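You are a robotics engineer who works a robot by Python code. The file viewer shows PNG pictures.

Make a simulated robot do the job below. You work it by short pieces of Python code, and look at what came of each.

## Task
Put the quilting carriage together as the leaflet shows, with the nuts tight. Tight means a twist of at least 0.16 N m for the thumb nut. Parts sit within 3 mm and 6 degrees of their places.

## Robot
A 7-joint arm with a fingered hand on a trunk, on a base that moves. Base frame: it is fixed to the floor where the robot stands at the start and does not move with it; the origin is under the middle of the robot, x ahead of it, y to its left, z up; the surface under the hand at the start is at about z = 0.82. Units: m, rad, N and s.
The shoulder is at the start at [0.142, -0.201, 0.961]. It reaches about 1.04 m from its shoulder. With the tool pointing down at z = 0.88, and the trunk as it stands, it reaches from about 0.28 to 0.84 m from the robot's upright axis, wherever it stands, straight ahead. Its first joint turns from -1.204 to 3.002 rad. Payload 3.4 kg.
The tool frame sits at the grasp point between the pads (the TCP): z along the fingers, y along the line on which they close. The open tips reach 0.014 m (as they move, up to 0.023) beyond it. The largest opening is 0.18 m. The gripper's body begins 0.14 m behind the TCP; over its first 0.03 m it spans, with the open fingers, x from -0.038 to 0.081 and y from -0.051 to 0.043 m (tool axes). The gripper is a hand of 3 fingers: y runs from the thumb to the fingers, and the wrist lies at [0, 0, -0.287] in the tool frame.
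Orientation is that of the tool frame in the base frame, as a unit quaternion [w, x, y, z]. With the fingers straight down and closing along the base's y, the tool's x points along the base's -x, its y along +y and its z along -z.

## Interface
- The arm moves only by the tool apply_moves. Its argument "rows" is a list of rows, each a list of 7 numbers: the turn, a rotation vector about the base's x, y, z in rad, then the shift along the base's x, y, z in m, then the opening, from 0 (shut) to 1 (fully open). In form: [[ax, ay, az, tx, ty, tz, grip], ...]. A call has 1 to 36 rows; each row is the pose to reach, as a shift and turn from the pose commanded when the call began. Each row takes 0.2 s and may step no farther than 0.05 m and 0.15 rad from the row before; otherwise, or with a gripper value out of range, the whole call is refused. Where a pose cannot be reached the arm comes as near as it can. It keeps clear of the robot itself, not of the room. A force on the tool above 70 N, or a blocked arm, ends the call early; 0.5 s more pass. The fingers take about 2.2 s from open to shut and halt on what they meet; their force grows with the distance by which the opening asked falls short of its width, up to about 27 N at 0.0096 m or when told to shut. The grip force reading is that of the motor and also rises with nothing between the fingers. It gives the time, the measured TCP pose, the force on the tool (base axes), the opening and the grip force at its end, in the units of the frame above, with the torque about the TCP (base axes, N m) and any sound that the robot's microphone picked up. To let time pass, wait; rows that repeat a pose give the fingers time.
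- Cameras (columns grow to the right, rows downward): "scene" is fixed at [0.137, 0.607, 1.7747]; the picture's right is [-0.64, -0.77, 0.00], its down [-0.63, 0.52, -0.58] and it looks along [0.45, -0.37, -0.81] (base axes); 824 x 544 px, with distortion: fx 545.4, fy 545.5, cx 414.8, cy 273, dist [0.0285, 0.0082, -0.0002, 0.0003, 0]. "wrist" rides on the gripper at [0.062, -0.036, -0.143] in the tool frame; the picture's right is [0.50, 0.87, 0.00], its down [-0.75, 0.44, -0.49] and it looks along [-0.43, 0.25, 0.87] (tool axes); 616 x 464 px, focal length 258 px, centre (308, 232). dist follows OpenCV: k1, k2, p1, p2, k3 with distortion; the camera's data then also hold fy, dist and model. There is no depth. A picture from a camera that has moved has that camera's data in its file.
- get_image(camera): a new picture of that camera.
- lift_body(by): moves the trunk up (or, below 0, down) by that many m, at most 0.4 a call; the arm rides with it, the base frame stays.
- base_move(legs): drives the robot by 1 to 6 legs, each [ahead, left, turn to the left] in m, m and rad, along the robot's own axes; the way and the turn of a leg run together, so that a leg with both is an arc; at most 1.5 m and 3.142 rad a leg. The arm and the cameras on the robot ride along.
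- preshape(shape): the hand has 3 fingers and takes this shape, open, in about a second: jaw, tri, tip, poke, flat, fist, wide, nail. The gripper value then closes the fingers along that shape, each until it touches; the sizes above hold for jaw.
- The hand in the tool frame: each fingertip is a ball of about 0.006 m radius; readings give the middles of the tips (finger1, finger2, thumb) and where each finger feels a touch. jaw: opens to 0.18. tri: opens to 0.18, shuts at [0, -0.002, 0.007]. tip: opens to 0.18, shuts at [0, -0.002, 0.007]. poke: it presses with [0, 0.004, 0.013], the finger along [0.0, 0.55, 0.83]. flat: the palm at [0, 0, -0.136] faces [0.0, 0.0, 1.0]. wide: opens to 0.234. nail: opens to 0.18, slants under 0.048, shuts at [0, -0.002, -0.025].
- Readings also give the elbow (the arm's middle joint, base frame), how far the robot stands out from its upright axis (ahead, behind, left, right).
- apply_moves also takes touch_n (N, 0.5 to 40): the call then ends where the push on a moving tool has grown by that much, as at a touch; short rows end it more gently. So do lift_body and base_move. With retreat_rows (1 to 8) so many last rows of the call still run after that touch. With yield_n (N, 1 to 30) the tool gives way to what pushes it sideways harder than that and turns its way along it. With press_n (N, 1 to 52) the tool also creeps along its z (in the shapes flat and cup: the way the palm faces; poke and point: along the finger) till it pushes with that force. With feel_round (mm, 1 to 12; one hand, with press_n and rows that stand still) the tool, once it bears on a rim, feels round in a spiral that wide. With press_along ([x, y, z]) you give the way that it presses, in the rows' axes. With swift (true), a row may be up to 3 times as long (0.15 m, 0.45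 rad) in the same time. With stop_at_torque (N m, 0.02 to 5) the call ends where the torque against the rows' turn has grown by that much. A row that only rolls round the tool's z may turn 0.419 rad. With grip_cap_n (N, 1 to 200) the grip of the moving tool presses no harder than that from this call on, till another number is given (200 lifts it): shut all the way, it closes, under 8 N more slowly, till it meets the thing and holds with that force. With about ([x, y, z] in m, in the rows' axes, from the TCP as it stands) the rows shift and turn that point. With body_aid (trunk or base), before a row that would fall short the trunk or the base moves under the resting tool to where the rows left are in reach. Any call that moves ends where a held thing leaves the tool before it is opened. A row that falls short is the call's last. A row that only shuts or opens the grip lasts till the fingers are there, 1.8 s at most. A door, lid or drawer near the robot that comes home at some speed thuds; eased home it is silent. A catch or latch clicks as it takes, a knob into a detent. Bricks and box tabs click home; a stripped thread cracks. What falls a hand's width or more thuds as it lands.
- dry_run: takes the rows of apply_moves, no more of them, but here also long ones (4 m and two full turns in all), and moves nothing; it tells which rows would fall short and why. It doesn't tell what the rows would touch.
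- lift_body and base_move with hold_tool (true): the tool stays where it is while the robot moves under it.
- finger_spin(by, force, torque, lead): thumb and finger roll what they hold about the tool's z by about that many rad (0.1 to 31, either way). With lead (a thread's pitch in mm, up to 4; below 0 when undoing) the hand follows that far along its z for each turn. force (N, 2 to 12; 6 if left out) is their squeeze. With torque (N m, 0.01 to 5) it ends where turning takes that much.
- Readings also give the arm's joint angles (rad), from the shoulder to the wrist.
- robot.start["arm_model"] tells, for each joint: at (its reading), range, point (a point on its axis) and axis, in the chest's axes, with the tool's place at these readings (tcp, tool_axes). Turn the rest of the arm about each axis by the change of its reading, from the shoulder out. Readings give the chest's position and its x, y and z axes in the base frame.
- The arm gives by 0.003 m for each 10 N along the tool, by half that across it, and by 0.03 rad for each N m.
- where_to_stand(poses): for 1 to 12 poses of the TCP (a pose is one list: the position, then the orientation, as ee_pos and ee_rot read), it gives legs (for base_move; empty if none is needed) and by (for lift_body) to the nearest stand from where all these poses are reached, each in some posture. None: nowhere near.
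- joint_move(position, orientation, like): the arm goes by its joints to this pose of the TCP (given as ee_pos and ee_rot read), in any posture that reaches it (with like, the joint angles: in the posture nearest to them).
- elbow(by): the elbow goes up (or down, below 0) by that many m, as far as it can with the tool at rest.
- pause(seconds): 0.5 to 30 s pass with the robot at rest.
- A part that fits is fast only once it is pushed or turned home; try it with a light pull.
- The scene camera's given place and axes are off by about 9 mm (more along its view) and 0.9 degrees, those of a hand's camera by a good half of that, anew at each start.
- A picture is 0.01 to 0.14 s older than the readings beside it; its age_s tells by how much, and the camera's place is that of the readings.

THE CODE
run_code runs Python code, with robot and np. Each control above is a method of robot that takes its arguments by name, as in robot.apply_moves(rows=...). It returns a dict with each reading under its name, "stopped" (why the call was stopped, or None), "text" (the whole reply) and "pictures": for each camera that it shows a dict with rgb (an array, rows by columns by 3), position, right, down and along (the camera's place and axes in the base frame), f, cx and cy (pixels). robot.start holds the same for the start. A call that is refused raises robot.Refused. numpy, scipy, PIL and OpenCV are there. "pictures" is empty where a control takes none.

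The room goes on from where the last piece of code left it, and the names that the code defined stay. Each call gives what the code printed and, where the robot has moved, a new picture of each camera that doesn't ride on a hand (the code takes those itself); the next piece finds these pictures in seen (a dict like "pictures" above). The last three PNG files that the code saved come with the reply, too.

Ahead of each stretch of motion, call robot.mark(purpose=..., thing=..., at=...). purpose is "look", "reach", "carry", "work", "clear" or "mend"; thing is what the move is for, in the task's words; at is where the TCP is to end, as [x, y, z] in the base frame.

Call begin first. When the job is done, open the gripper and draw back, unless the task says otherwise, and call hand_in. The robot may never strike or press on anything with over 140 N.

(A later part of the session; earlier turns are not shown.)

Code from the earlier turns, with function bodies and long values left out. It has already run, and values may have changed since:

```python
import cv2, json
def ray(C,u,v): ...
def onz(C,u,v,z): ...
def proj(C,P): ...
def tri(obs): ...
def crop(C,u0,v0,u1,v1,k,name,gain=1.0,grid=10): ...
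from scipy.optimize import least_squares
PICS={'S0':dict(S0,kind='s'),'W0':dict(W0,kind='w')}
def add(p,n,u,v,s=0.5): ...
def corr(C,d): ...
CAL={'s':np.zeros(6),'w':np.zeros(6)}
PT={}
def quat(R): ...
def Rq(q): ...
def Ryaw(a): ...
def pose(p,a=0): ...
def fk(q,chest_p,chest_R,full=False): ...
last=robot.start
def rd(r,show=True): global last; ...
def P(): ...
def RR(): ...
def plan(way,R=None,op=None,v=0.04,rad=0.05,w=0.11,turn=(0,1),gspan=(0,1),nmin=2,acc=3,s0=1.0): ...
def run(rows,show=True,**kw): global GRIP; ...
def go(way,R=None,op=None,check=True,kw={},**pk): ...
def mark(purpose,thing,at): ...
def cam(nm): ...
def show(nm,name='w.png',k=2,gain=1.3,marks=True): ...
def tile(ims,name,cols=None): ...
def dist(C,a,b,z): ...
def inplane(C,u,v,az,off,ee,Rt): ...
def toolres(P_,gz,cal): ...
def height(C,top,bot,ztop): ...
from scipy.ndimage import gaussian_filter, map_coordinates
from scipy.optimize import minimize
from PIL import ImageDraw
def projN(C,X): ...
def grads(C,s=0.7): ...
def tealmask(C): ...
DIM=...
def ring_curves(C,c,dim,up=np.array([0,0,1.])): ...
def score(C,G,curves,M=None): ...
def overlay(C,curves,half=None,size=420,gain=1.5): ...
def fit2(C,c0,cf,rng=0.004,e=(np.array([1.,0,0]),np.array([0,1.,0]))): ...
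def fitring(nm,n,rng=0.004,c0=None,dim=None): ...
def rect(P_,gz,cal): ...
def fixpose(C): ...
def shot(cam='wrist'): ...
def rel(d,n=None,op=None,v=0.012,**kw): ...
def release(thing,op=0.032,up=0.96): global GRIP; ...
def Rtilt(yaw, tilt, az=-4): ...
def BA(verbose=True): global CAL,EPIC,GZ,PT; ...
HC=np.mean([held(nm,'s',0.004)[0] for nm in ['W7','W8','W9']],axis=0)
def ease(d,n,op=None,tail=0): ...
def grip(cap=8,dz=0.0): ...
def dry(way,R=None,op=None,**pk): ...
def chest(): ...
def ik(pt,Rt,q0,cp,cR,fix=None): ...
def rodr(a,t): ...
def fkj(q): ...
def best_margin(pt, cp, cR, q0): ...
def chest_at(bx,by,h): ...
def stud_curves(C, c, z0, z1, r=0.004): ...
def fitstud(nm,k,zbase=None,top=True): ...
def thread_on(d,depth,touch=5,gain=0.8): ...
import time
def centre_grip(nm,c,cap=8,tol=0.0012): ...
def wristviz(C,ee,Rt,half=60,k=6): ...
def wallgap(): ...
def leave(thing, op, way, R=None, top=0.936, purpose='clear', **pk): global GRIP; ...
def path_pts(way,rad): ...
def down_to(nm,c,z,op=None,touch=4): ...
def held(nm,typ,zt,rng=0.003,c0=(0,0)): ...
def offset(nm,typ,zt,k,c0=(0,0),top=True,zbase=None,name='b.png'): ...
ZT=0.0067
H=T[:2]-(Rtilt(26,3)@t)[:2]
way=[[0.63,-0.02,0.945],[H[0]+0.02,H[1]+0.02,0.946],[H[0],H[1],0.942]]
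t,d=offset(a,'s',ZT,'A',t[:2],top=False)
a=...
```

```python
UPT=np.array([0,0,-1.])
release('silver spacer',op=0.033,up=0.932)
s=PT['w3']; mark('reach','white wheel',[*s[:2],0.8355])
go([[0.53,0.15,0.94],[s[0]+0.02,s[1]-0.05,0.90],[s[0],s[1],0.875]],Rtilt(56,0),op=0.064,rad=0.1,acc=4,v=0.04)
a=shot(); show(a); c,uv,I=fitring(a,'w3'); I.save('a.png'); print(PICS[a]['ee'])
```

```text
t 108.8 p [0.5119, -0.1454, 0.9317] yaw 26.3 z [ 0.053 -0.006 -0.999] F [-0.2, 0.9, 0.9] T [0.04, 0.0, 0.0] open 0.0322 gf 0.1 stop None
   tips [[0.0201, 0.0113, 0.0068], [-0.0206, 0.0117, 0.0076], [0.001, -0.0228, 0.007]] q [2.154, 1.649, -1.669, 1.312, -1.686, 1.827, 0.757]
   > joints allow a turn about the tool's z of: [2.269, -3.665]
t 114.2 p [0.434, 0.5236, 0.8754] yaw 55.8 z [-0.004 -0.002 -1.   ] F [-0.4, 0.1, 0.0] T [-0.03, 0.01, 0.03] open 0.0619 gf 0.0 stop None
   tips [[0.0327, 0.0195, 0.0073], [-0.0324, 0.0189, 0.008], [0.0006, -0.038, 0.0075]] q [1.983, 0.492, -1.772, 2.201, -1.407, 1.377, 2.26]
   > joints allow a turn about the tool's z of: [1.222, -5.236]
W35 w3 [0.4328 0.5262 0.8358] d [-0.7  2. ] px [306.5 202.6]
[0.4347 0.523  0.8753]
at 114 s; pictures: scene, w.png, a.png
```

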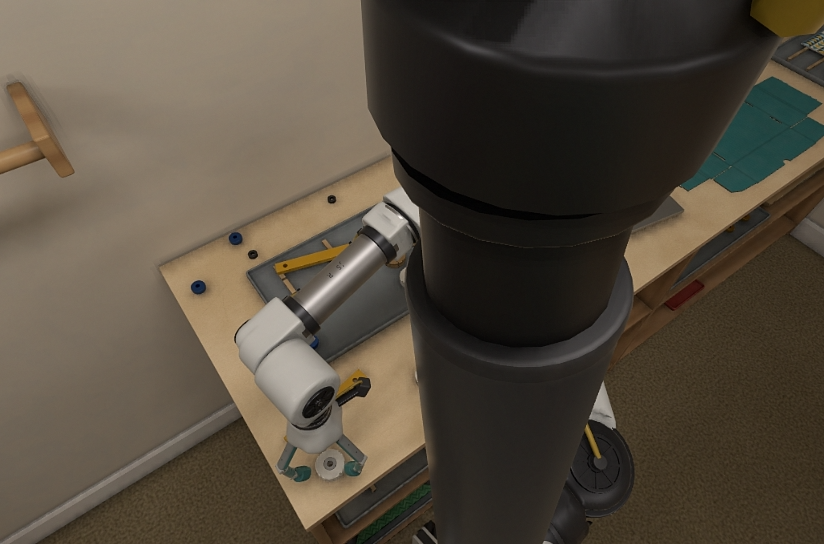

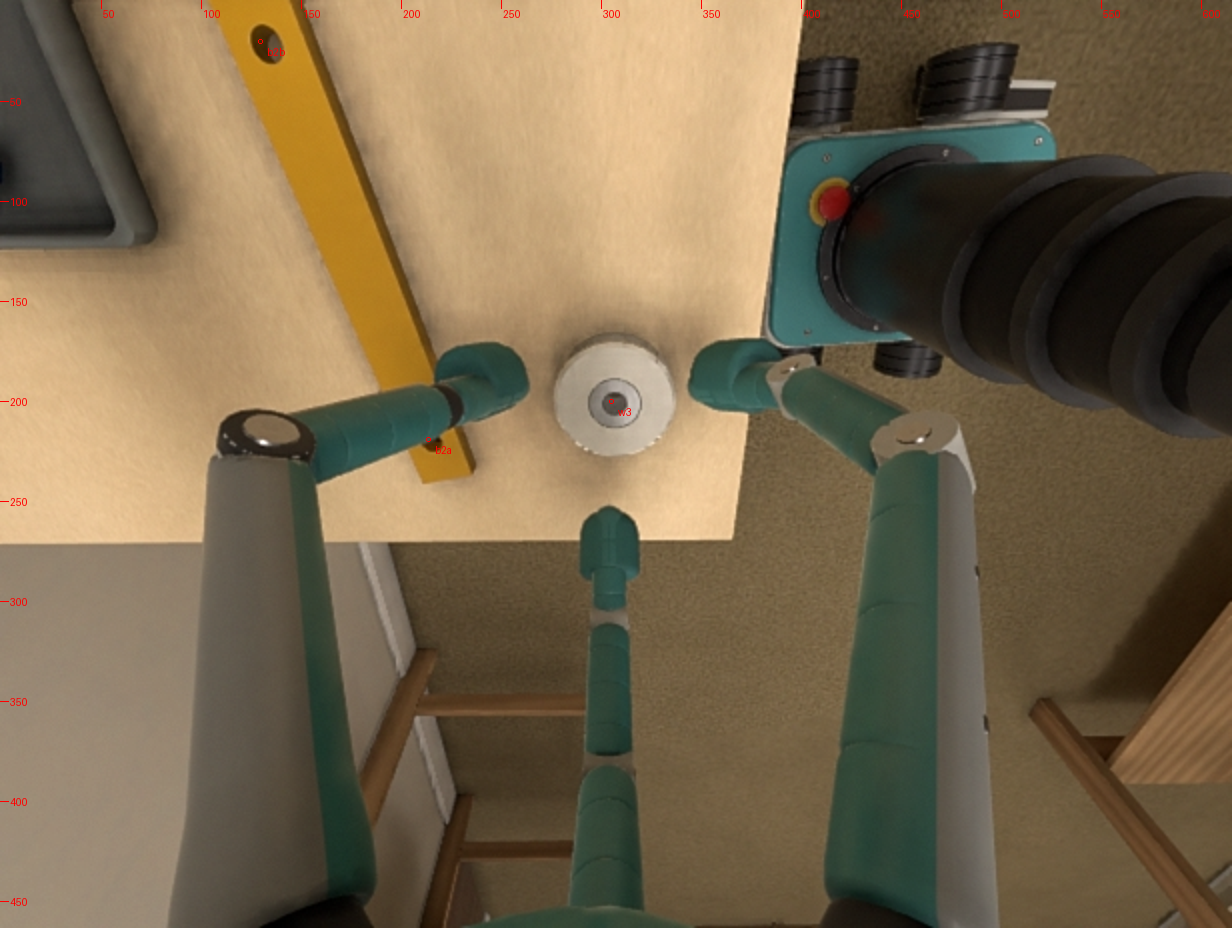

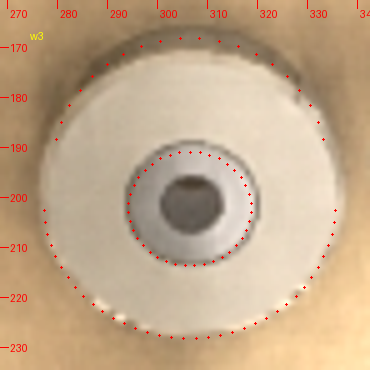

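```python
def fitdims(nm,c,dim,up=np.array([0,0,1.])):
    C=cam(nm); G=grads(C); M=tealmask(C)
    f=lambda x:-score(C,G,ring_curves(C,c+[x[0],x[1],0],(x[2],x[3],x[4]),up),M)/1.0
    x0=np.r_[0,0,dim]; s_=minimize(f,x0,method='Nelder-Mead',options=dict(xatol=1e-5,initial_simplex=np.vstack([x0,x0+np.eye(5)*4e-4])))
    return s_.x
print(fitdims(a,c+[0,-0.0005,0],(0.0248,0.011,0.016)))
DIM['w']=DIM['o']=(0.0248,0.0109,0.016)
c,uv,I=fitring(a,'w3'); add(a,'w3',*uv,0.4)
down_to(a,c,0.8358,op=0.062)
b=shot(); c2,uv,I2=fitring(b,'w3',c0=c); tt=PICS[b]['R'].T@(c2-PICS[b]['ee']); print(PICS[b]['ee'],tt-HC)
centre_grip(b,c2,cap=10)
ZT=float((PICS[b]['ee'][2]+PICS[b]['ee_read'][2])/2-0.8358)
b=shot(); t,I3=held(b,'w',ZT); tile([I,I2,I3],'a.png')
```

```text
[-0.0005 -0.0004  0.0243  0.0113  0.0195]
W35 w3 [0.4328 0.5248 0.8358] d [-0.8  0.6] px [306.4 201. ]
down by [-0.0016  0.0008 -0.0395]
t 116.2 p [0.432, 0.5234, 0.8357] yaw 55.8 z [-0.004 -0.002 -1.   ] F [0.1, -0.8, 0.1] T [-0.03, 0.03, 0.01] open 0.0624 gf 0.0 stop None
   tips [[0.0327, 0.0195, 0.0073], [-0.0324, 0.0189, 0.008], [0.0006, -0.038, 0.0075]] q [1.92, 0.473, -1.822, 2.204, -1.503, 1.339, 2.292]
   > joints allow a turn about the tool's z of: [0.698, -5.236]
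W36 w3 [0.4336 0.5248 0.8358] d [ 0.8 -0. ] px [304.5 222. ]
[0.4343 0.5243 0.8357] [ 0.0006  0.0001 -0.0071]
t 117.8 p [0.4317, 0.5234, 0.8354] yaw 55.8 z [-0.004 -0.002 -1.   ] F [-0.3, -0.5, 0.8] T [0.0, 0.01, 0.01] open 0.0464 gf 9.8 stop None
   tips [[0.0241, 0.0157, 0.0074], [-0.0241, 0.0141, 0.0074], [-0.0001, -0.0277, 0.0057]] q [1.918, 0.473, -1.822, 2.204, -1.503, 1.339, 2.292]
   > mean force: [0.23, 0.09, 0.09]
   > touch: [[0.0209, 0.0135, 0.007], [-0.0217, 0.012, 0.0066], [-0.0014, -0.0256, 0.0059]]
   > joints allow a turn about the tool's z of: [0.698, -5.236]
W37 held top centre, tool [-0.95  0.96 -0.12] px [304.  223.1]
at 118 s; pictures: scene, a.png
```

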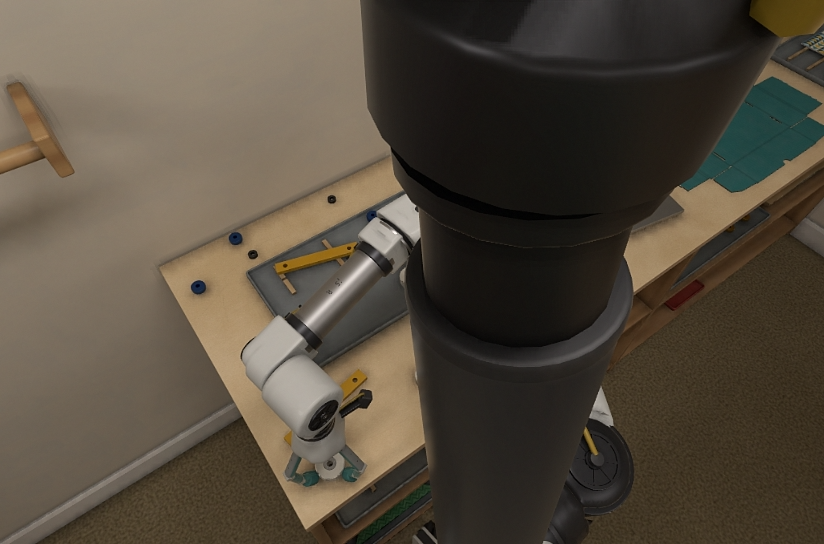

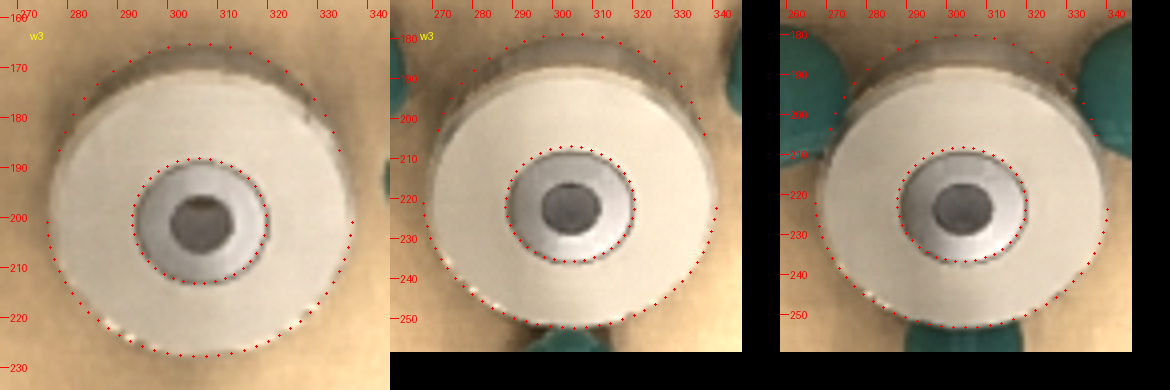

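```python
T=PT['Bt']; mark('carry','white wheel',[*T[:2],0.862]); p=P()
H=T[:2]-(Rtilt(56,0)@t)[:2]
go([p+[0.002,-0.002,0.05],[0.58,0.18,0.95],[H[0]-0.005,H[1]+0.05,0.965],[H[0],H[1],0.962]],Rtilt(56,0),rad=[0.03,0.1],acc=4,v=0.04)
a=shot(); show(a); t,I=held(a,'w',ZT,c0=t[:2]); crop(PICS[a],254,140,354,260,9,'a.png',1.3,5)
```

```text
t 123.4 p [0.6483, -0.1796, 0.9609] yaw 56.1 z [-0.001  0.002 -1.   ] F [0.6, -1.0, 0.0] T [0.02, -0.01, 0.0] open 0.0462 gf 10.6 stop None
   tips [[0.0244, 0.0142, 0.0066], [-0.0241, 0.0141, 0.0074], [-0.0001, -0.0277, 0.0057]] q [1.962, 1.129, -1.674, 0.531, -1.642, 1.738, -0.021]
   > touch: [[0.021, 0.0121, 0.0071], [-0.0219, 0.0125, 0.007], [0.0003, -0.025, 0.0054]]
   > joints allow a turn about the tool's z of: [2.967, -2.967]
W38 held top centre, tool [-1.76  0.21 -0.12] px [302.4 223.5]
at 123 s; pictures: scene, w.png, a.png
```

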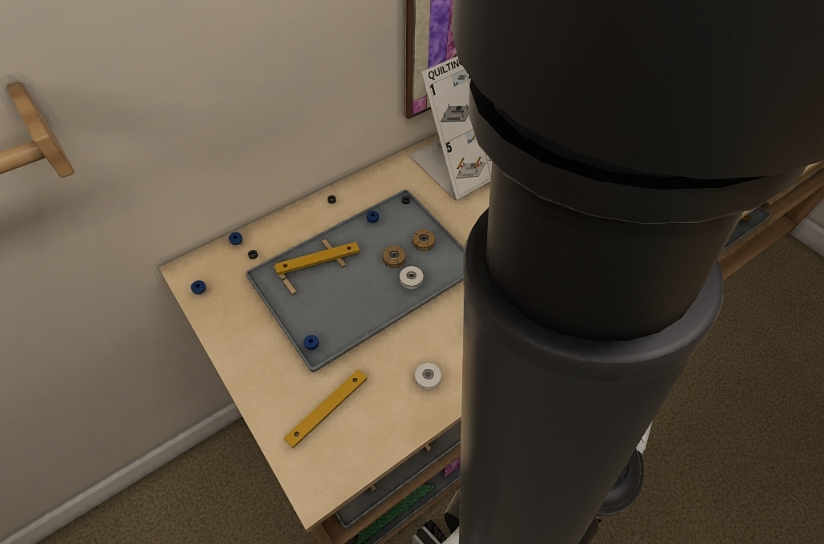

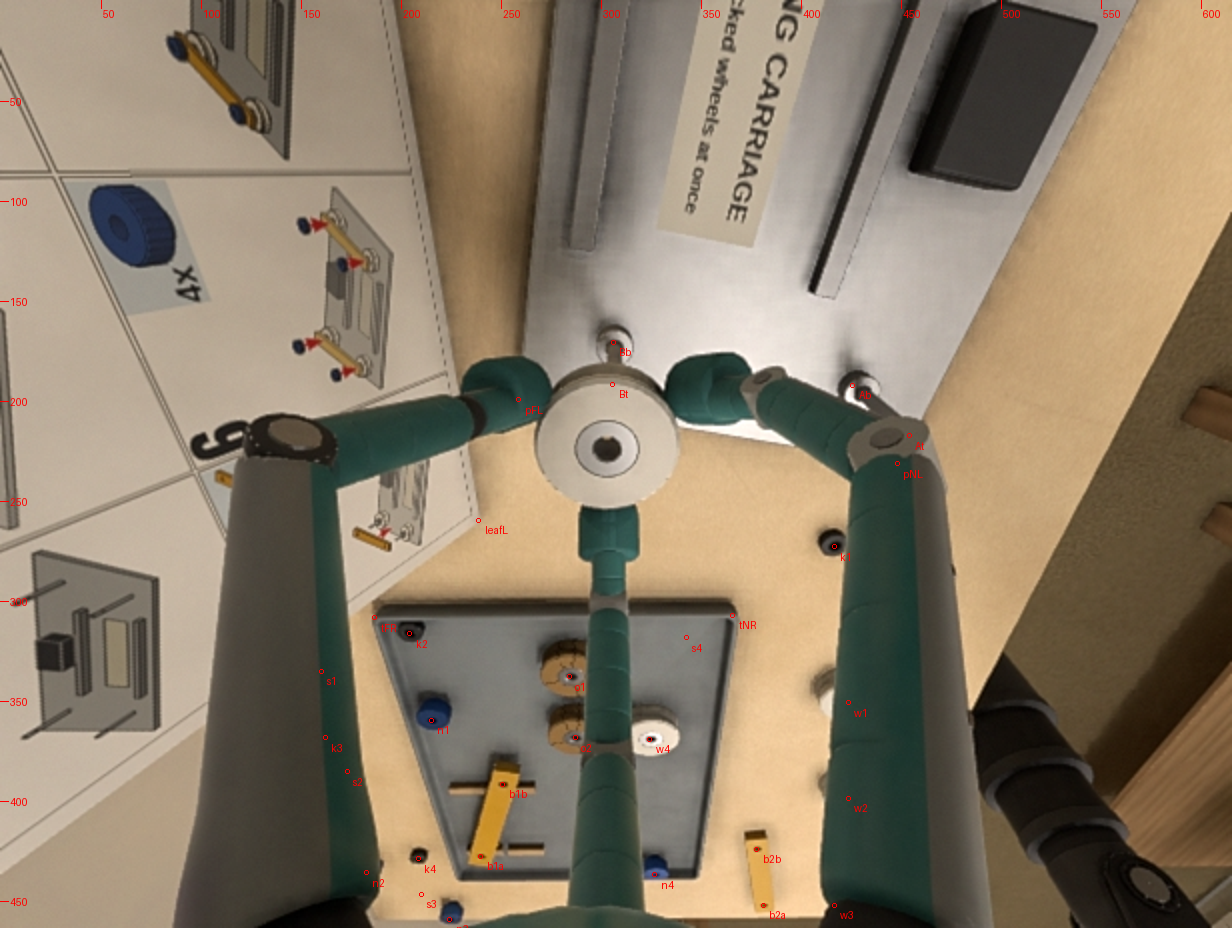

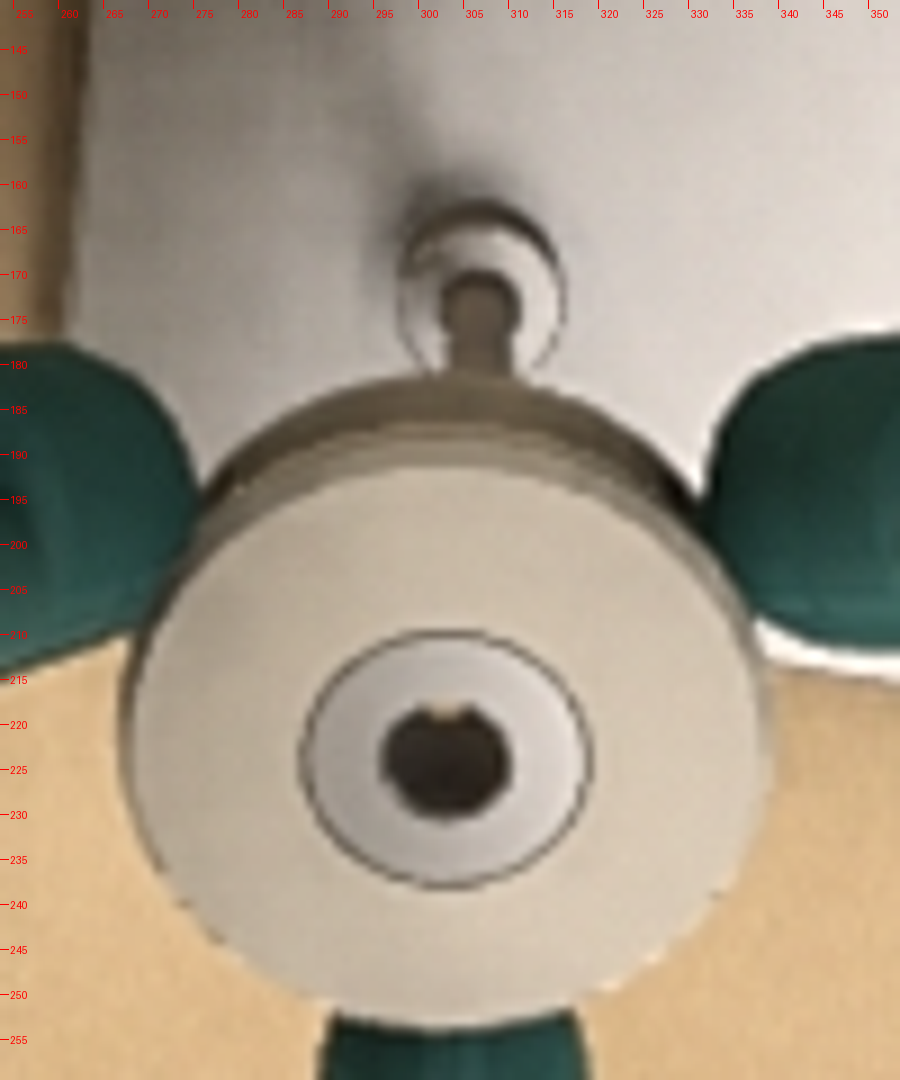

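```python
def handmask(C):
    m=cv2.dilate(tealmask(C),np.ones((9,9),np.uint8))
    m[200:,80:205]=1; m[200:,395:510]=1; m[228:,280:330]=1; m[175:215,350:410]=1
    if C.get('hold'): cv2.circle(m,(304,216),int(C['hold']),1,-1)
    return m
def edge_meas(C,X,Tn,rng,G,M,thr=0.35):
    uv=projN(C,X); t=projN(C,X+Tn*1e-4)-uv; n=np.c_[-t[:,1],t[:,0]]; n/=np.linalg.norm(n,axis=1)[:,None]+1e-12; t=np.c_[n[:,1],-n[:,0]]
    h,w_=M.shape; ok=((X-C['position'])@C['along']>0.05)&(uv[:,0]>5)&(uv[:,0]<w_-6)&(uv[:,1]>5)&(uv[:,1]<h-6)
    s=np.arange(-rng,rng+0.01,0.125); g=np.zeros((len(X),len(s)))
    for c in range(3):
        gc=0
        for o in (-1,0,1):
            q=uv[:,None,:]+n[:,None,:]*s[None,:,None]+t[:,None,:]*o; co=[q[...,1],q[...,0]]
            gc=gc+map_coordinates(G[0][c],co,order=3,prefilter=False)*n[:,0:1]+map_coordinates(G[1][c],co,order=3,prefilter=False)*n[:,1:2]
        g+=(gc/3)**2
    g=np.sqrt(g); i=g.argmax(1); ok&=(i>1)&(i<len(s)-2)&(g.max(1)>thr)
    ok&=map_coordinates(M,[uv[:,1],uv[:,0]],order=0,mode='nearest')==0
    return uv+n*s[i][:,None],n,ok
A_,B_,C_,D_=[PT[k+'t'][:2] for k in 'ABCD']
ctr=(A_+B_+C_+D_)/4; ex=(B_-A_+C_-D_); th=np.arctan2(ex[1],ex[0])
def pl(x,y,z,f=None):
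    cx,cy,t_=FR if f is None else f
    x,y,z=np.broadcast_arrays(x,y,z); return np.stack([cx+x*np.cos(t_)-y*np.sin(t_),cy+x*np.sin(t_)+y*np.cos(t_),z+0.0],-1)
FR=np.array([*ctr,th])
def topl(p_): d=np.array(p_)[:2]-FR[:2]; return np.array([d[0]*np.cos(FR[2])+d[1]*np.sin(FR[2]),-d[0]*np.sin(FR[2])+d[1]*np.cos(FR[2])])
print(FR,np.degrees(th))
for n in ['pNL','pFL','pFR','pNR','At','Bt','Ct','Dt']: print(n,topl(PT[n]))
C=cam('W38'); print('label',topl(onz(C,329,115,0.836)),topl(onz(C,376,123,0.836)))
C=cam('W0'); print('label',topl(onz(C,108.7,109.5,0.836)),topl(onz(C,94.3,135,0.836)))
print([ (k,np.round(C['ee'],3)) for k,C in PICS.items() if C['kind']=='w' and C['ee'][1]<-0.1])
```

```text
[ 0.5455 -0.2918 -0.2534] -14.521073530708994
pNL [-0.1185  0.1788]
pFL [0.1183 0.1782]
pFR [ 0.1199 -0.1781]
pNR [-0.1188 -0.1784]
At [-0.07    0.1348]
Bt [0.07   0.1348]
Ct [ 0.07   -0.1348]
Dt [-0.0701 -0.1348]
label [0.0575 0.0756] [0.0092 0.0742]
label [ 0.0106 -0.0742] [ 0.0614 -0.0747]
[('W8', array([ 0.579, -0.44 ,  0.942])), ('W9', array([ 0.58 , -0.442,  0.92 ])), ('W10', array([ 0.579, -0.441,  0.902])), ('W11', array([ 0.58 , -0.442,  0.852])), ('W12', array([ 0.581, -0.44 ,  0.948])), ('W13', array([ 0.666, -0.111,  0.947])), ('W17', array([ 0.444, -0.408,  0.942])), ('W18', array([ 0.447, -0.41 ,  0.922])), ('W19', array([ 0.444, -0.409,  0.852])), ('W25', array([ 0.648, -0.181,  0.935])), ('W26', array([ 0.648, -0.18 ,  0.921])), ('W27', array([ 0.648, -0.177,  0.852])), ('W32', array([ 0.512, -0.148,  0.943])), ('W33', array([ 0.511, -0.146,  0.923])), ('W34', array([ 0.511, -0.146,  0.854])), ('W38', array([ 0.648, -0.18 ,  0.961]))]
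at 123 s; pictures: none, as the robot has not moved
```

```python
MP=dict(cx=FR[0],cy=FR[1],th=FR[2],sx=0.07,sy=0.135,ef=0.119,en=-0.119,el=0.1785,er=-0.1785,l0=0.0095,l1=0.0595,l2=0.075,l3=-0.075,zp=0.8358,zt=0.9013,rs=0.0037,rt=0.003)
SG={'A':(-1,1),'B':(1,1),'C':(1,-1),'D':(-1,-1)}
ZLO={k:0.852 for k in 'ABCD'}
def studxy(k,m=None):
    m=m or MP; return pl(SG[k][0]*m['sx'],SG[k][1]*m['sy'],0.0,(m['cx'],m['cy'],m['th']))[:2]
def model(m,campos,zlo):
    f=(m['cx'],m['cy'],m['th']); out={}; u=np.linspace(-1,1,90); ex=pl(1.,0.,0.,(0,0,m['th'])); ey=pl(0.,1.,0.,(0,0,m['th']))
    for k in ('ef','en'): out[k]=(pl(m[k],u*0.173,m['zp'],f),ey)
    for k in ('el','er'): out[k]=(pl(u[::1]*0.114,m[k],m['zp'],f),ex)
    u=np.linspace(-1,1,40)
    for k in ('l0','l1'): out[k]=(pl(m[k],u*0.071,m['zp'],f),ey)
    u=np.linspace(-1,1,16)
    for k in ('l2','l3'): out[k]=(pl(0.0345+u*0.021,m[k],m['zp'],f),ex)
    for k in 'ABCD':
        c=studxy(k,m); v=campos[:2]-c; v=v/np.linalg.norm(v); e2=np.array([-v[1],v[0]]); zs=np.linspace(zlo[k],0.884,10)
        if zlo[k]<0.88:
            for sgn in (1,-1): out[k+str(sgn)]=(np.c_[np.tile(c+sgn*m['rs']*e2,(10,1)),zs],np.array([0,0,1.]))
        tt=np.linspace(0,2*np.pi,12,endpoint=False)
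        out[k+'top']=(np.c_[c[0]+m['rt']*np.cos(tt),c[1]+m['rt']*np.sin(tt),np.full(12,m['zt'])],np.c_[-np.sin(tt),np.cos(tt),0*tt])
    return out
def camE(nm,e=None):
    C=PICS[nm]; return corr(C,CAL['w']+(C.get('e',np.zeros(6)) if e is None else e))
def measure(nm,rng,studs=True):
    C=camE(nm); P0=PICS[nm]
    if 'G' not in P0: P0['G']=grads(P0,0.8)
    M=handmask(P0); P0.setdefault('zlo',dict(ZLO)); mod=model(MP,C['position'],P0['zlo']); ms={}
    FR[:]=MP['cx'],MP['cy'],MP['th']; cpl=topl(C['position'])
    for k,(X,Tn) in mod.items():
        if (k=='er' and cpl[1]<MP['er']) or (k=='el' and cpl[1]>MP['el']) or (k=='en' and cpl[0]<MP['en']) or (k=='ef' and cpl[0]>MP['ef']): continue
        if k[0] in 'ABCD' and (not studs or np.linalg.norm(X[0]-C['position'])>0.3): continue
        uv,n,ok=edge_meas(C,X,Tn,rng if k[0] not in 'ABCD' else min(rng,2),P0['G'],M,0.12)
        if ok.sum()>2: ms[k]=(uv[ok],n[ok],ok)
    return ms
def eres(nm,ms,m,e):
    C=camE(nm,e); mod=model(m,C['position'],PICS[nm]['zlo'])
    return np.concatenate([((projN(C,mod[k][0][ok])-uv)*n).sum(1) for k,(uv,n,ok) in ms.items()])
EP=np.r_[[0.0007]*3,[0.0022]*3]
def locate(nm,viz=None,studs=True,rngs=(4,2)):
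    for rng in rngs:
        ms=measure(nm,rng,studs and rng<3)
        s_=least_squares(lambda e:np.r_[eres(nm,ms,MP,e)/0.5,e/EP],PICS[nm].get('e',np.zeros(6)),loss='cauchy',f_scale=1.5,x_scale=0.001)
        PICS[nm]['e']=s_.x
    r=eres(nm,ms,MP,s_.x)
    if viz:
        C=camE(nm); I=crop(C,0,0,616,464,2,None,1.2,0); d=ImageDraw.Draw(I); j=0
        for k,(uv,n,ok) in ms.items():
            for q in uv:
                x,y=(q+0.5)*2; d.ellipse([x-1.5,y-1.5,x+1.5,y+1.5],fill=(0,255,0) if abs(r[j])<0.5 else (255,0,0)); j+=1
        I.save(viz)
    return s_.x,len(r),float(np.median(abs(r))),{k:int(v[2].sum()) for k,v in ms.items() if k[0] not in 'ABCD'}
PL=['W8','W9','W10','W11','W12','W13','W17','W18','W19','W25','W26','W27','W32','W33','W34','W38']
for nm in PL: PICS[nm]['hold']=0 if nm in('W12','W13') else 22
PICS['W38']['hold']=44
def plateBA(PL):
    keys=list(MP); m0=np.array([MP[k] for k in keys])
    MS={nm:measure(nm,2) for nm in PL}
    def f(x):
        m=dict(zip(keys,x[:len(keys)])); E=x[len(keys):].reshape(-1,6)
        return np.concatenate([eres(nm,MS[nm],m,e)/0.5 for nm,e in zip(PL,E)]+[(E/EP).ravel(),(x[:len(keys)]-m0)/0.005,[(m['sx']-0.07)/0.0001,(m['sy']-0.135)/0.0002]])
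    s_=least_squares(f,np.r_[m0,np.concatenate([PICS[nm]['e'] for nm in PL])],loss='cauchy',f_scale=1.5,x_scale=0.001,max_nfev=15)
    MP.update(zip(keys,s_.x[:len(keys)]))
    for nm,e in zip(PL,s_.x[len(keys):].reshape(-1,6)): PICS[nm]['e']=e
t0=time.time()
for nm in PL: locate(nm)
plateBA(PL)
for nm in PL:
    o=locate(nm,rngs=(2,),viz={'W38':'a.png','W18':'b.png'}.get(nm)); print(nm,np.round(o[0]*1000,1),o[1:])
print({k:round(float(v),5) for k,v in MP.items()},time.time()-t0)
```

```text
W8 [-0.2  0.2 -0.5 -3.1  2.9  0.9] (201, 0.12441264055035975, {'ef': 74, 'en': 25, 'el': 54, 'l0': 22, 'l3': 6})
W9 [-0.4  1.1 -0.3 -0.5  5.6  1.2] (190, 0.12444691333736034, {'ef': 75, 'en': 17, 'el': 55, 'l0': 26, 'l3': 7})
W10 [-0.5 -0.4  0.1 -1.9  1.5  0.3] (180, 0.12047152572517278, {'ef': 77, 'en': 11, 'el': 56, 'l0': 28, 'l3': 8})
W11 [-0.2 -0.   0.2 -3.6  1.5  0.6] (222, 0.12516561698343256, {'ef': 81, 'en': 18, 'el': 60, 'l0': 33, 'l3': 9})
W12 [-1.1 -1.4 -1.6 -0.4  3.7  2.2] (222, 0.12176533805950113, {'ef': 76, 'en': 25, 'el': 53, 'l0': 25, 'l3': 12})
W13 [-2.   0.8  0.5  2.3  4.7  2.4] (229, 0.12577756348189398, {'ef': 25, 'en': 36, 'el': 90, 'l0': 4, 'l2': 16})
W17 [ 2.5 -0.3  0.6 -1.2  0.2 -0.5] (247, 0.12329205516429567, {'ef': 49, 'en': 56, 'el': 49, 'l0': 17, 'l1': 40, 'l2': 4, 'l3': 16})
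W18 [ 1.6 -0.1 -0.1 -2.6  0.5  1.2] (213, 0.11760447368949156, {'ef': 47, 'en': 41, 'el': 47, 'l0': 16, 'l1': 40, 'l2': 3, 'l3': 16})
W19 [ 0.1  0.3 -0.2 -1.9 -0.6 -4. ] (182, 0.13261044339877842, {'ef': 40, 'en': 19, 'el': 45, 'l0': 21, 'l1': 37, 'l2': 6, 'l3': 14})
W25 [-0.1  0.7 -0.7 -0.7  3.8  0.7] (201, 0.115410583130718, {'ef': 39, 'en': 30, 'el': 34, 'l0': 15, 'l1': 21, 'l2': 16})
W26 [ 0.  -0.2 -0.8  0.9  5.3  1.8] (191, 0.11996598606091284, {'ef': 35, 'en': 29, 'el': 36, 'l0': 14, 'l1': 20, 'l2': 16})
W27 [-0.3 -2.  -1.  -2.1  5.8  3. ] (163, 0.22214011000489792, {'ef': 38, 'en': 21, 'el': 38, 'l0': 10, 'l1': 16, 'l2': 16})
W32 [ 2.6 -0.7  0.2 -0.9 -5.  -4.9] (180, 0.10382902947045972, {'ef': 46, 'en': 36, 'l0': 31, 'l1': 36, 'l2': 16})
W33 [ 2.2 -0.1  0.1  0.7 -8.2 -5.8] (189, 0.12129399366166654, {'ef': 37, 'en': 33, 'el': 34, 'l0': 29, 'l1': 34, 'l2': 16})
W34 [ 1.1 -0.5  0.5 -0.1 -5.3  0.9] (153, 0.14713853546411357, {'ef': 18, 'en': 25, 'el': 45, 'l0': 25, 'l1': 24, 'l2': 16})
W38 [-3.6 -0.   0.8 -0.5  9.6  4.5] (156, 0.13155684908882515, {'ef': 37, 'en': 46, 'el': 11, 'l0': 24, 'l1': 22, 'l2': 16})
{'cx': 0.54552, 'cy': -0.29163, 'th': -0.2536, 'sx': 0.0699, 'sy': 0.13487, 'ef': 0.11879, 'en': -0.11835, 'el': 0.17828, 'er': -0.1785, 'l0': 0.00994, 'l1': 0.06018, 'l2': 0.07512, 'l3': -0.07488, 'zp': 0.83696, 'zt': 0.90244, 'rs': 0.00375, 'rt': 0.00293} 30.205142736434937
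at 123 s; pictures: b.png, a.png
```

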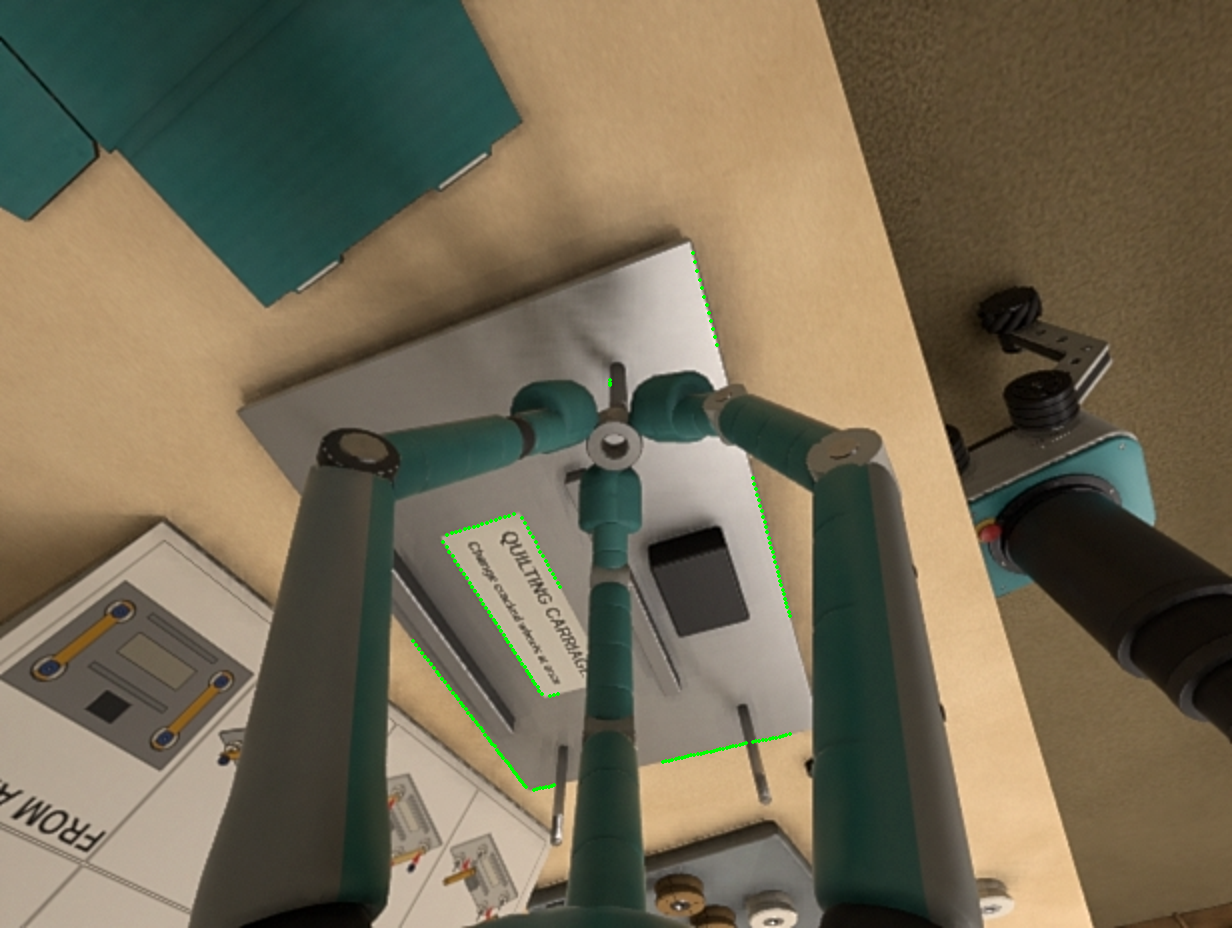

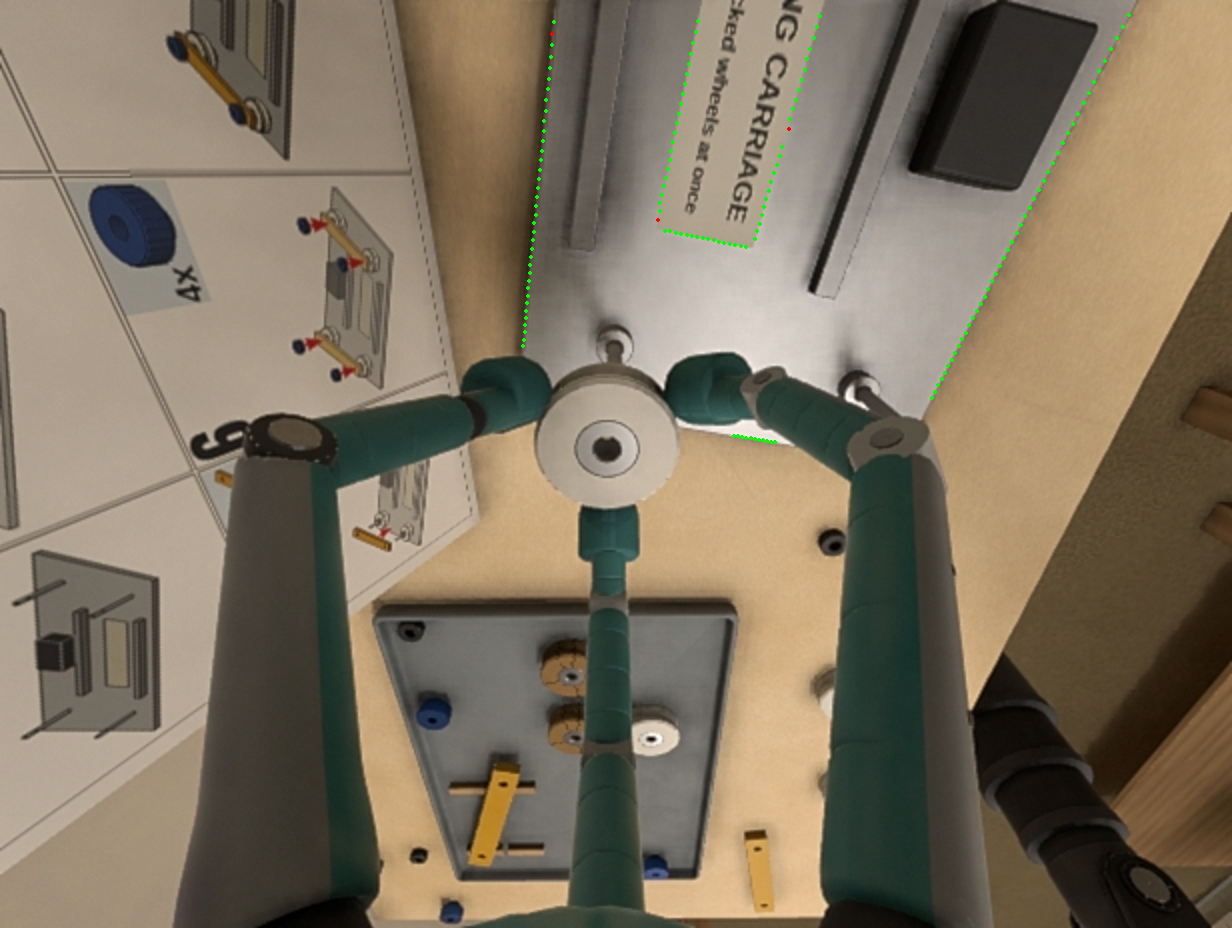

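```python
MS={nm:measure(nm,2) for nm in PL}
keys=list(MP); m0=np.array([MP[k] for k in keys])
def eres2(nm,ms,m,e,intr):
    C=camE(nm,e); C=dict(C); C['f']=258.4*(1+intr[0]); C['fy']=258.4*(1+intr[0]+intr[4]); C['cx']=308+intr[1]*258; C['cy']=232+intr[2]*258; C['dist']=[intr[3],0,0,0,0]
    mod=model(m,C['position'],PICS[nm]['zlo'])
    return np.concatenate([((projN(C,mod[k][0][ok])-uv)*n).sum(1) for k,(uv,n,ok) in ms.items()])
nk=len(keys)
from scipy.sparse import lil_matrix
def f(x):
    m=dict(zip(keys,x[:nk])); intr=x[nk:nk+5]; e0=x[nk+5:nk+11]; E=x[nk+11:].reshape(-1,6)
    return np.concatenate([eres2(nm,MS[nm],m,e+e0,intr)/0.3 for nm,e in zip(PL,E)]+[(E/EP).ravel(),(x[:nk]-m0)/0.005,intr/0.02,e0/0.003,[(m['sx']-0.07)/0.0001,(m['sy']-0.135)/0.0002]])
x0=np.r_[m0,np.zeros(11),np.concatenate([PICS[nm]['e'] for nm in PL])]
t0=time.time(); s_=least_squares(f,x0,loss='cauchy',f_scale=1.5,x_scale=0.001,max_nfev=12)
print(time.time()-t0,0.5*np.sum(2.25*np.log1p(f(x0)**2/2.25)),s_.cost)
print(dict(zip(keys,s_.x[:nk].round(5)))); print('intr',s_.x[nk:nk+5],'e0',s_.x[nk+5:nk+11])
for nm,e in zip(PL,s_.x[nk+11:].reshape(-1,6)): print(nm,np.round(e*1000,1))
```

```text
30.1224205493927 747.7217663102953 698.1003676745847
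{'cx': np.float64(0.5448), 'cy': np.float64(-0.29617), 'th': np.float64(-0.25028), 'sx': np.float64(0.07004), 'sy': np.float64(0.13485), 'ef': np.float64(0.11917), 'en': np.float64(-0.11866), 'el': np.float64(0.17831), 'er': np.float64(-0.1785), 'l0': np.float64(0.00985), 'l1': np.float64(0.06024), 'l2': np.float64(0.07478), 'l3': np.float64(-0.07532), 'zp': np.float64(0.83734), 'zt': np.float64(0.90229), 'rs': np.float64(0.00377), 'rt': np.float64(0.00296)}
intr [-0.0095 -0.0079 -0.0047 -0.0026  0.0032] e0 [-0.002  -0.0045 -0.001   0.0013  0.0001 -0.0005]
W8 [ 0.3  0.1 -0.1 -1.1  0.5  0.4]
W9 [ 0.1  1.2 -0.2  1.8  3.2  0.6]
W10 [-0.2 -0.1 -0.2  1.1  0.4  0.6]
W11 [ 0.5  0.3 -0.2 -0.8  0.2  0.4]
W12 [-0.6 -1.4 -1.2  1.6  1.2  1.8]
W13 [-0.1  1.3  0.5  3.6  1.3 -0.5]
W17 [ 1.2 -0.2  1.4  0.4 -3.6 -0.8]
W18 [ 0.2  0.3  0.4 -0.3 -2.9  1.1]
W19 [-1.2  1.2 -0.2  1.3 -3.  -3. ]
W25 [-0.5  0.9 -0.7 -0.4 -0.1 -1. ]
W26 [-0.4 -0.1 -0.9  1.1  1.3  0.1]
W27 [-0.7 -1.9 -1.5 -3.   2.3  1.9]
W32 [ 1.5 -1.7  0.3 -4.1 -5.9 -5.2]
W33 [ 1.  -0.2  0.3  0.3 -8.9 -4.9]
W34 [ 0.5 -0.9  0.4 -1.2 -5.7 -1. ]
W38 [-1.9 -0.4  0.9 -0.7  5.3  3.6]
at 123 s; pictures: none, as the robot has not moved
```

```python
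EP=np.r_[[0.0013]*3,[0.0045]*3]
plateBA(PL); print({k:round(float(v),5) for k,v in MP.items()})
def toolE(nm):
    C0,C1=cam(nm),camE(nm); Ra=np.array([C0['right'],C0['down'],C0['along']]).T; Rb=np.array([C1['right'],C1['down'],C1['along']]).T
    dR=Rb@Ra.T; return C1['position']+dR@(PICS[nm]['ee']-C0['position']),dR@PICS[nm]['R']
def hole_curves(c,rs,up):
    e1=np.cross(up,[0,1.,0]); e1/=np.linalg.norm(e1); e2=np.cross(up,e1); tt=np.linspace(0,2*np.pi,48)
    return [c+r*(np.outer(np.cos(tt),e1)+np.outer(np.sin(tt),e2)) for r in rs]
def heldw(nm,zt,c0=(0,0)):
    C=cam(nm); ee,Rt=PICS[nm]['ee'],PICS[nm]['R']; up=Rt@UPT
    cf=lambda c:hole_curves(c,(0.0049,),up)
    c=fit2(C,ee+Rt@np.array([*c0,zt]),cf,0.002,e=(Rt[:,0],Rt[:,1])); t=Rt.T@(c-ee); print(nm,'held hole, tool',np.round(t*1000,2),'px',proj(C,c).round(1))
    return t,overlay(C,hole_curves(c,(0.0049,0.0109,0.0243),up))
def offs(nm,t,h,k):
    ee,Rt=toolE(nm); ring=ee+Rt@(t-UPT*h); d=np.r_[studxy(k),MP['zt']]-ring
    print(nm,'stud',k,'offset mm',np.round(d*1000,2),'tool z',np.round(Rt[:,2],4)); return d
for nm,k,zt in [('W9','C',0.004),('W10','C',0.004),('W11','C',0.004),('W18','D',0.0055),('W19','D',0.0055),('W26','B',0.005),('W27','B',0.005),('W33','A',0.0067),('W34','A',0.0067)]:
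    UPT=Rtilt(26,3).T@[0,0,1] if k=='A' else np.array([0,0,-1.])
    t_,I=held(nm,'s',zt,c0={'C':(-0.0007,0.0008),'D':(-0.002,0.004),'B':(-0.001,0.0005),'A':(-0.0013,0.0027)}[k]); offs(nm,t_,0.01,k)
UPT=np.array([0,0,-1.])
t,I=heldw('W38',ZT,t[:2]); d=offs('W38',t,0.016,'B')
C=camE('W38'); tile([I,overlay(C,ring_curves(C,np.r_[studxy('B'),MP['zp']+0.01],DIM['s']))],'a.png')
```

```text
{'cx': 0.5456, 'cy': -0.29157, 'th': -0.25383, 'sx': 0.06994, 'sy': 0.13492, 'ef': 0.11885, 'en': -0.11843, 'el': 0.17832, 'er': -0.1785, 'l0': 0.00994, 'l1': 0.06021, 'l2': 0.07512, 'l3': -0.07497, 'zp': 0.8369, 'zt': 0.90235, 'rs': 0.00376, 'rt': 0.00295}
W9 held top centre, tool [-0.3   0.74  4.  ] px [304.2 219.5]
W9 stud C offset mm [ 0.16  0.41 -4.52] tool z [-0.0014  0.0074 -1.    ]
W10 held top centre, tool [-0.42  0.87  4.  ] px [304.3 219.7]
W10 stud C offset mm [ 0.24  1.01 14.81] tool z [-0.0005  0.0087 -1.    ]
W11 held top centre, tool [-0.54  0.62  4.  ] px [303.9 219.7]
W11 stud C offset mm [-0.3   0.36 64.44] tool z [ 0.0014  0.0084 -1.    ]
W18 held top centre, tool [-2.29  4.04  5.5 ] px [306.9 222.8]
W18 stud D offset mm [-2.08 -0.34 -3.99] tool z [-0.0043 -0.002  -1.    ]
W19 held top centre, tool [-2.06  4.11  5.5 ] px [307.2 222.6]
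W19 stud D offset mm [-0.16 -0.2  64.89] tool z [-0.0024 -0.0028 -1.    ]
W26 held top centre, tool [-1.    0.35  5.  ] px [303.2 219.4]
W26 stud B offset mm [-0.59  0.77 -4.31] tool z [-0.007   0.0017 -1.    ]
W27 held top centre, tool [-1.31  0.33  5.  ] px [303.  219.7]
W27 stud B offset mm [-0.17 -1.31 65.4 ] tool z [-0.0064  0.0038 -1.    ]
W33 held top centre, tool [-1.34  2.77  6.7 ] px [306.  220.2]
W33 stud A offset mm [ 0.51 -1.18 -3.87] tool z [ 0.0588 -0.0134 -0.9982]
W34 held top centre, tool [-1.84  2.89  6.7 ] px [305.8 220.9]
W34 stud A offset mm [-0.35 -1.   65.91] tool z [ 0.0558 -0.01   -0.9984]
W38 held hole, tool [-1.97  0.98 -0.12] px [303.3 224.3]
W38 stud B offset mm [ -3.6   -0.88 -42.14] tool z [-0.0108  0.0028 -0.9999]
at 123 s; pictures: a.png
```

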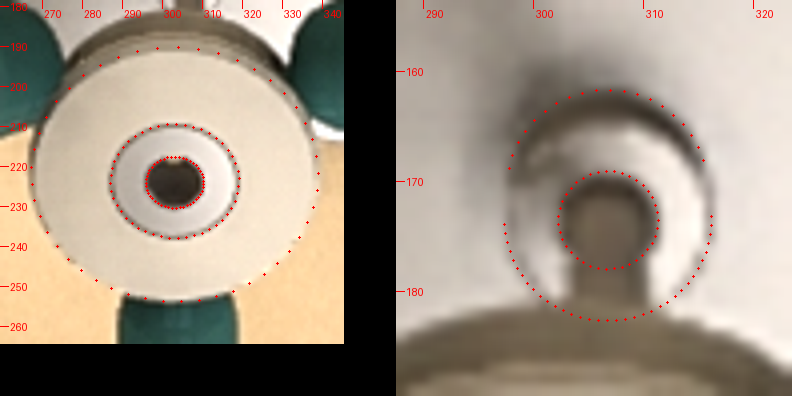

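```python
run(ease([d[0],d[1],d[2]+0.005],5))
a=shot(); PICS[a]['hold']=44; PICS[a]['e']=PICS['W38']['e']*0.5; print(locate(a,'a.png'))
t,I=heldw(a,ZT,t[:2]); d=offs(a,t,0.016,'B')
```

```text
t 124.7 p [0.6446, -0.1799, 0.9252] yaw 56.1 z [-0.001  0.002 -1.   ] F [-0.4, -0.2, -0.8] T [-0.04, 0.0, 0.03] open 0.0462 gf 10.4 stop None
   tips [[0.0244, 0.0142, 0.0066], [-0.0241, 0.0141, 0.0074], [-0.0001, -0.0277, 0.0057]] q [1.885, 1.175, -1.66, 0.6, -1.609, 1.681, 0.009]
   > touch: [[0.021, 0.0118, 0.0069], [-0.022, 0.0122, 0.0064], [-0.0002, -0.0251, 0.0065]]
   > joints allow a turn about the tool's z of: [2.967, -2.967]
(array([-0.0034, -0.0001,  0.0006, -0.0043,  0.0104,  0.0049]), 152, 0.13597399032977692, {'ef': 33, 'en': 40, 'el': 21, 'l0': 22, 'l1': 20, 'l2': 16})
W39 held hole, tool [-1.95  1.15 -0.12] px [303.5 224.4]
W39 stud B offset mm [ 2.1  -0.4  -6.39] tool z [-0.0104  0.0055 -0.9999]
at 125 s; pictures: scene, a.png
```

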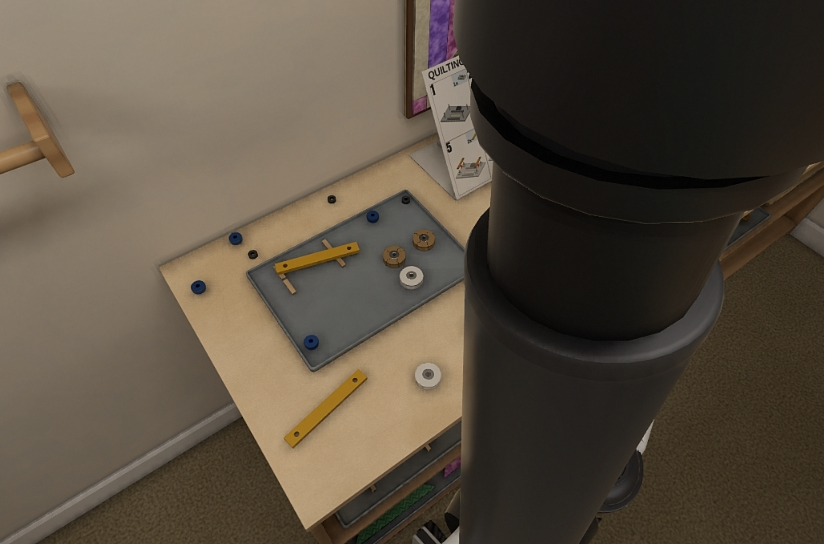

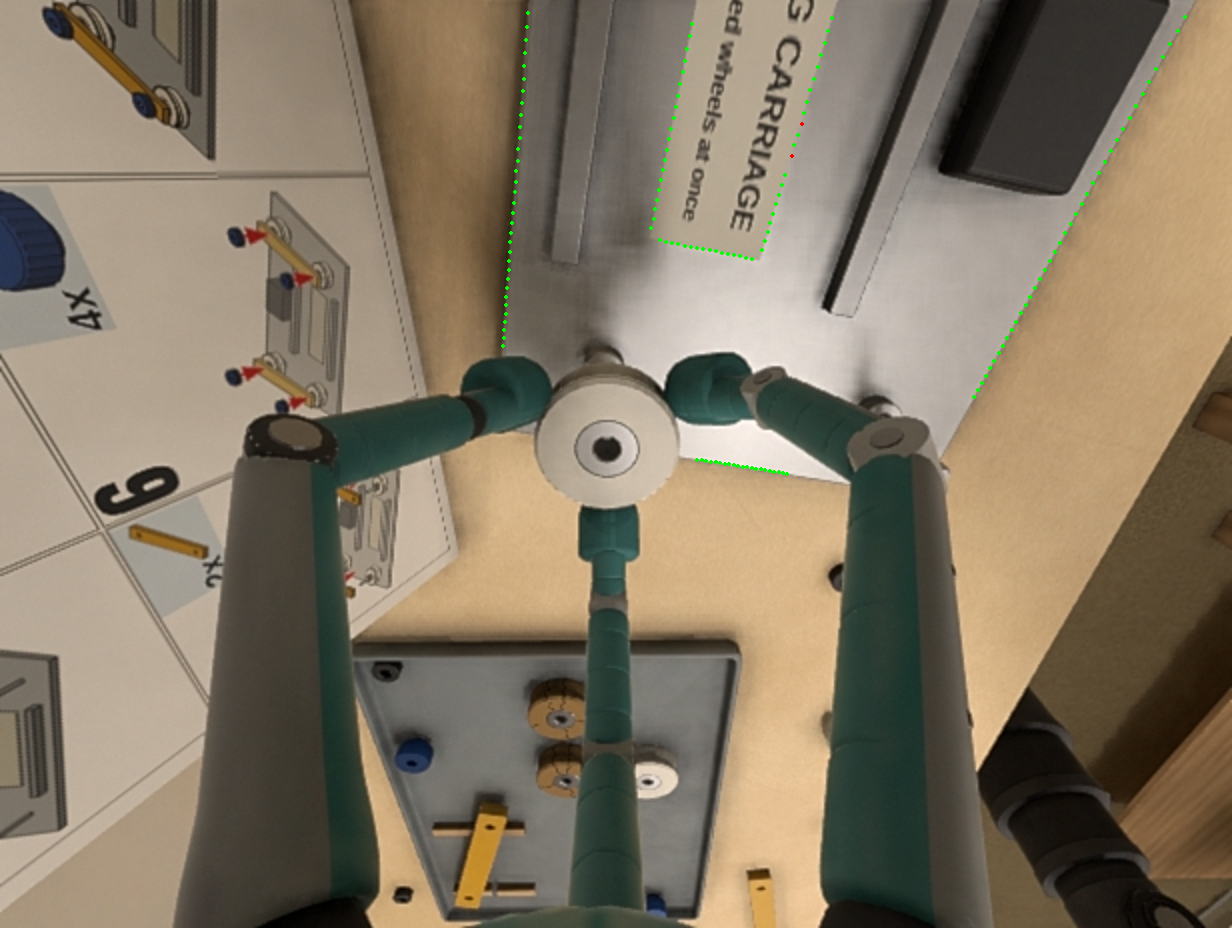

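```python
ee,_=toolE(a); zseat=MP['zp']+0.010+0.016+ZT
thread_on(d,ee[2]-zseat-0.0003,gain=0.7)
a=shot(); print(a,PICS[a]['ee'],zseat); crop(PICS[a],244,170,364,290,6,'a.png',1.3,5)
```

```text
t 127.1 p [0.6454, -0.1807, 0.901] yaw 56.1 z [-0.001  0.002 -1.   ] F [-0.1, 1.3, -2.4] T [0.01, 0.01, 0.0] open 0.0468 gf 10.2 stop stopped in row 10: the force on the tool changed by as much as was asked; the commanded pose now lies on the row's line, as far along as the tool got
   tips [[0.0225, 0.0135, 0.0074], [-0.0241, 0.0141, 0.0074], [-0.0001, -0.0295, 0.0056]] q [1.829, 1.176, -1.649, 0.597, -1.585, 1.639, 0.009]
   > touch: [[0.0194, 0.0121, 0.0069], [-0.0231, 0.012, 0.0073], [-0.0002, -0.0253, 0.0062]]
   > joints allow a turn about the tool's z of: [2.967, -2.967]
   > stopped in row 10: the force on the tool changed by as much as was asked; the commanded pose now lies on the row's line, as far along as the tool got
W40 [ 0.6455 -0.1806  0.9022] 0.8627799767910593
at 127 s; pictures: scene, a.png
```

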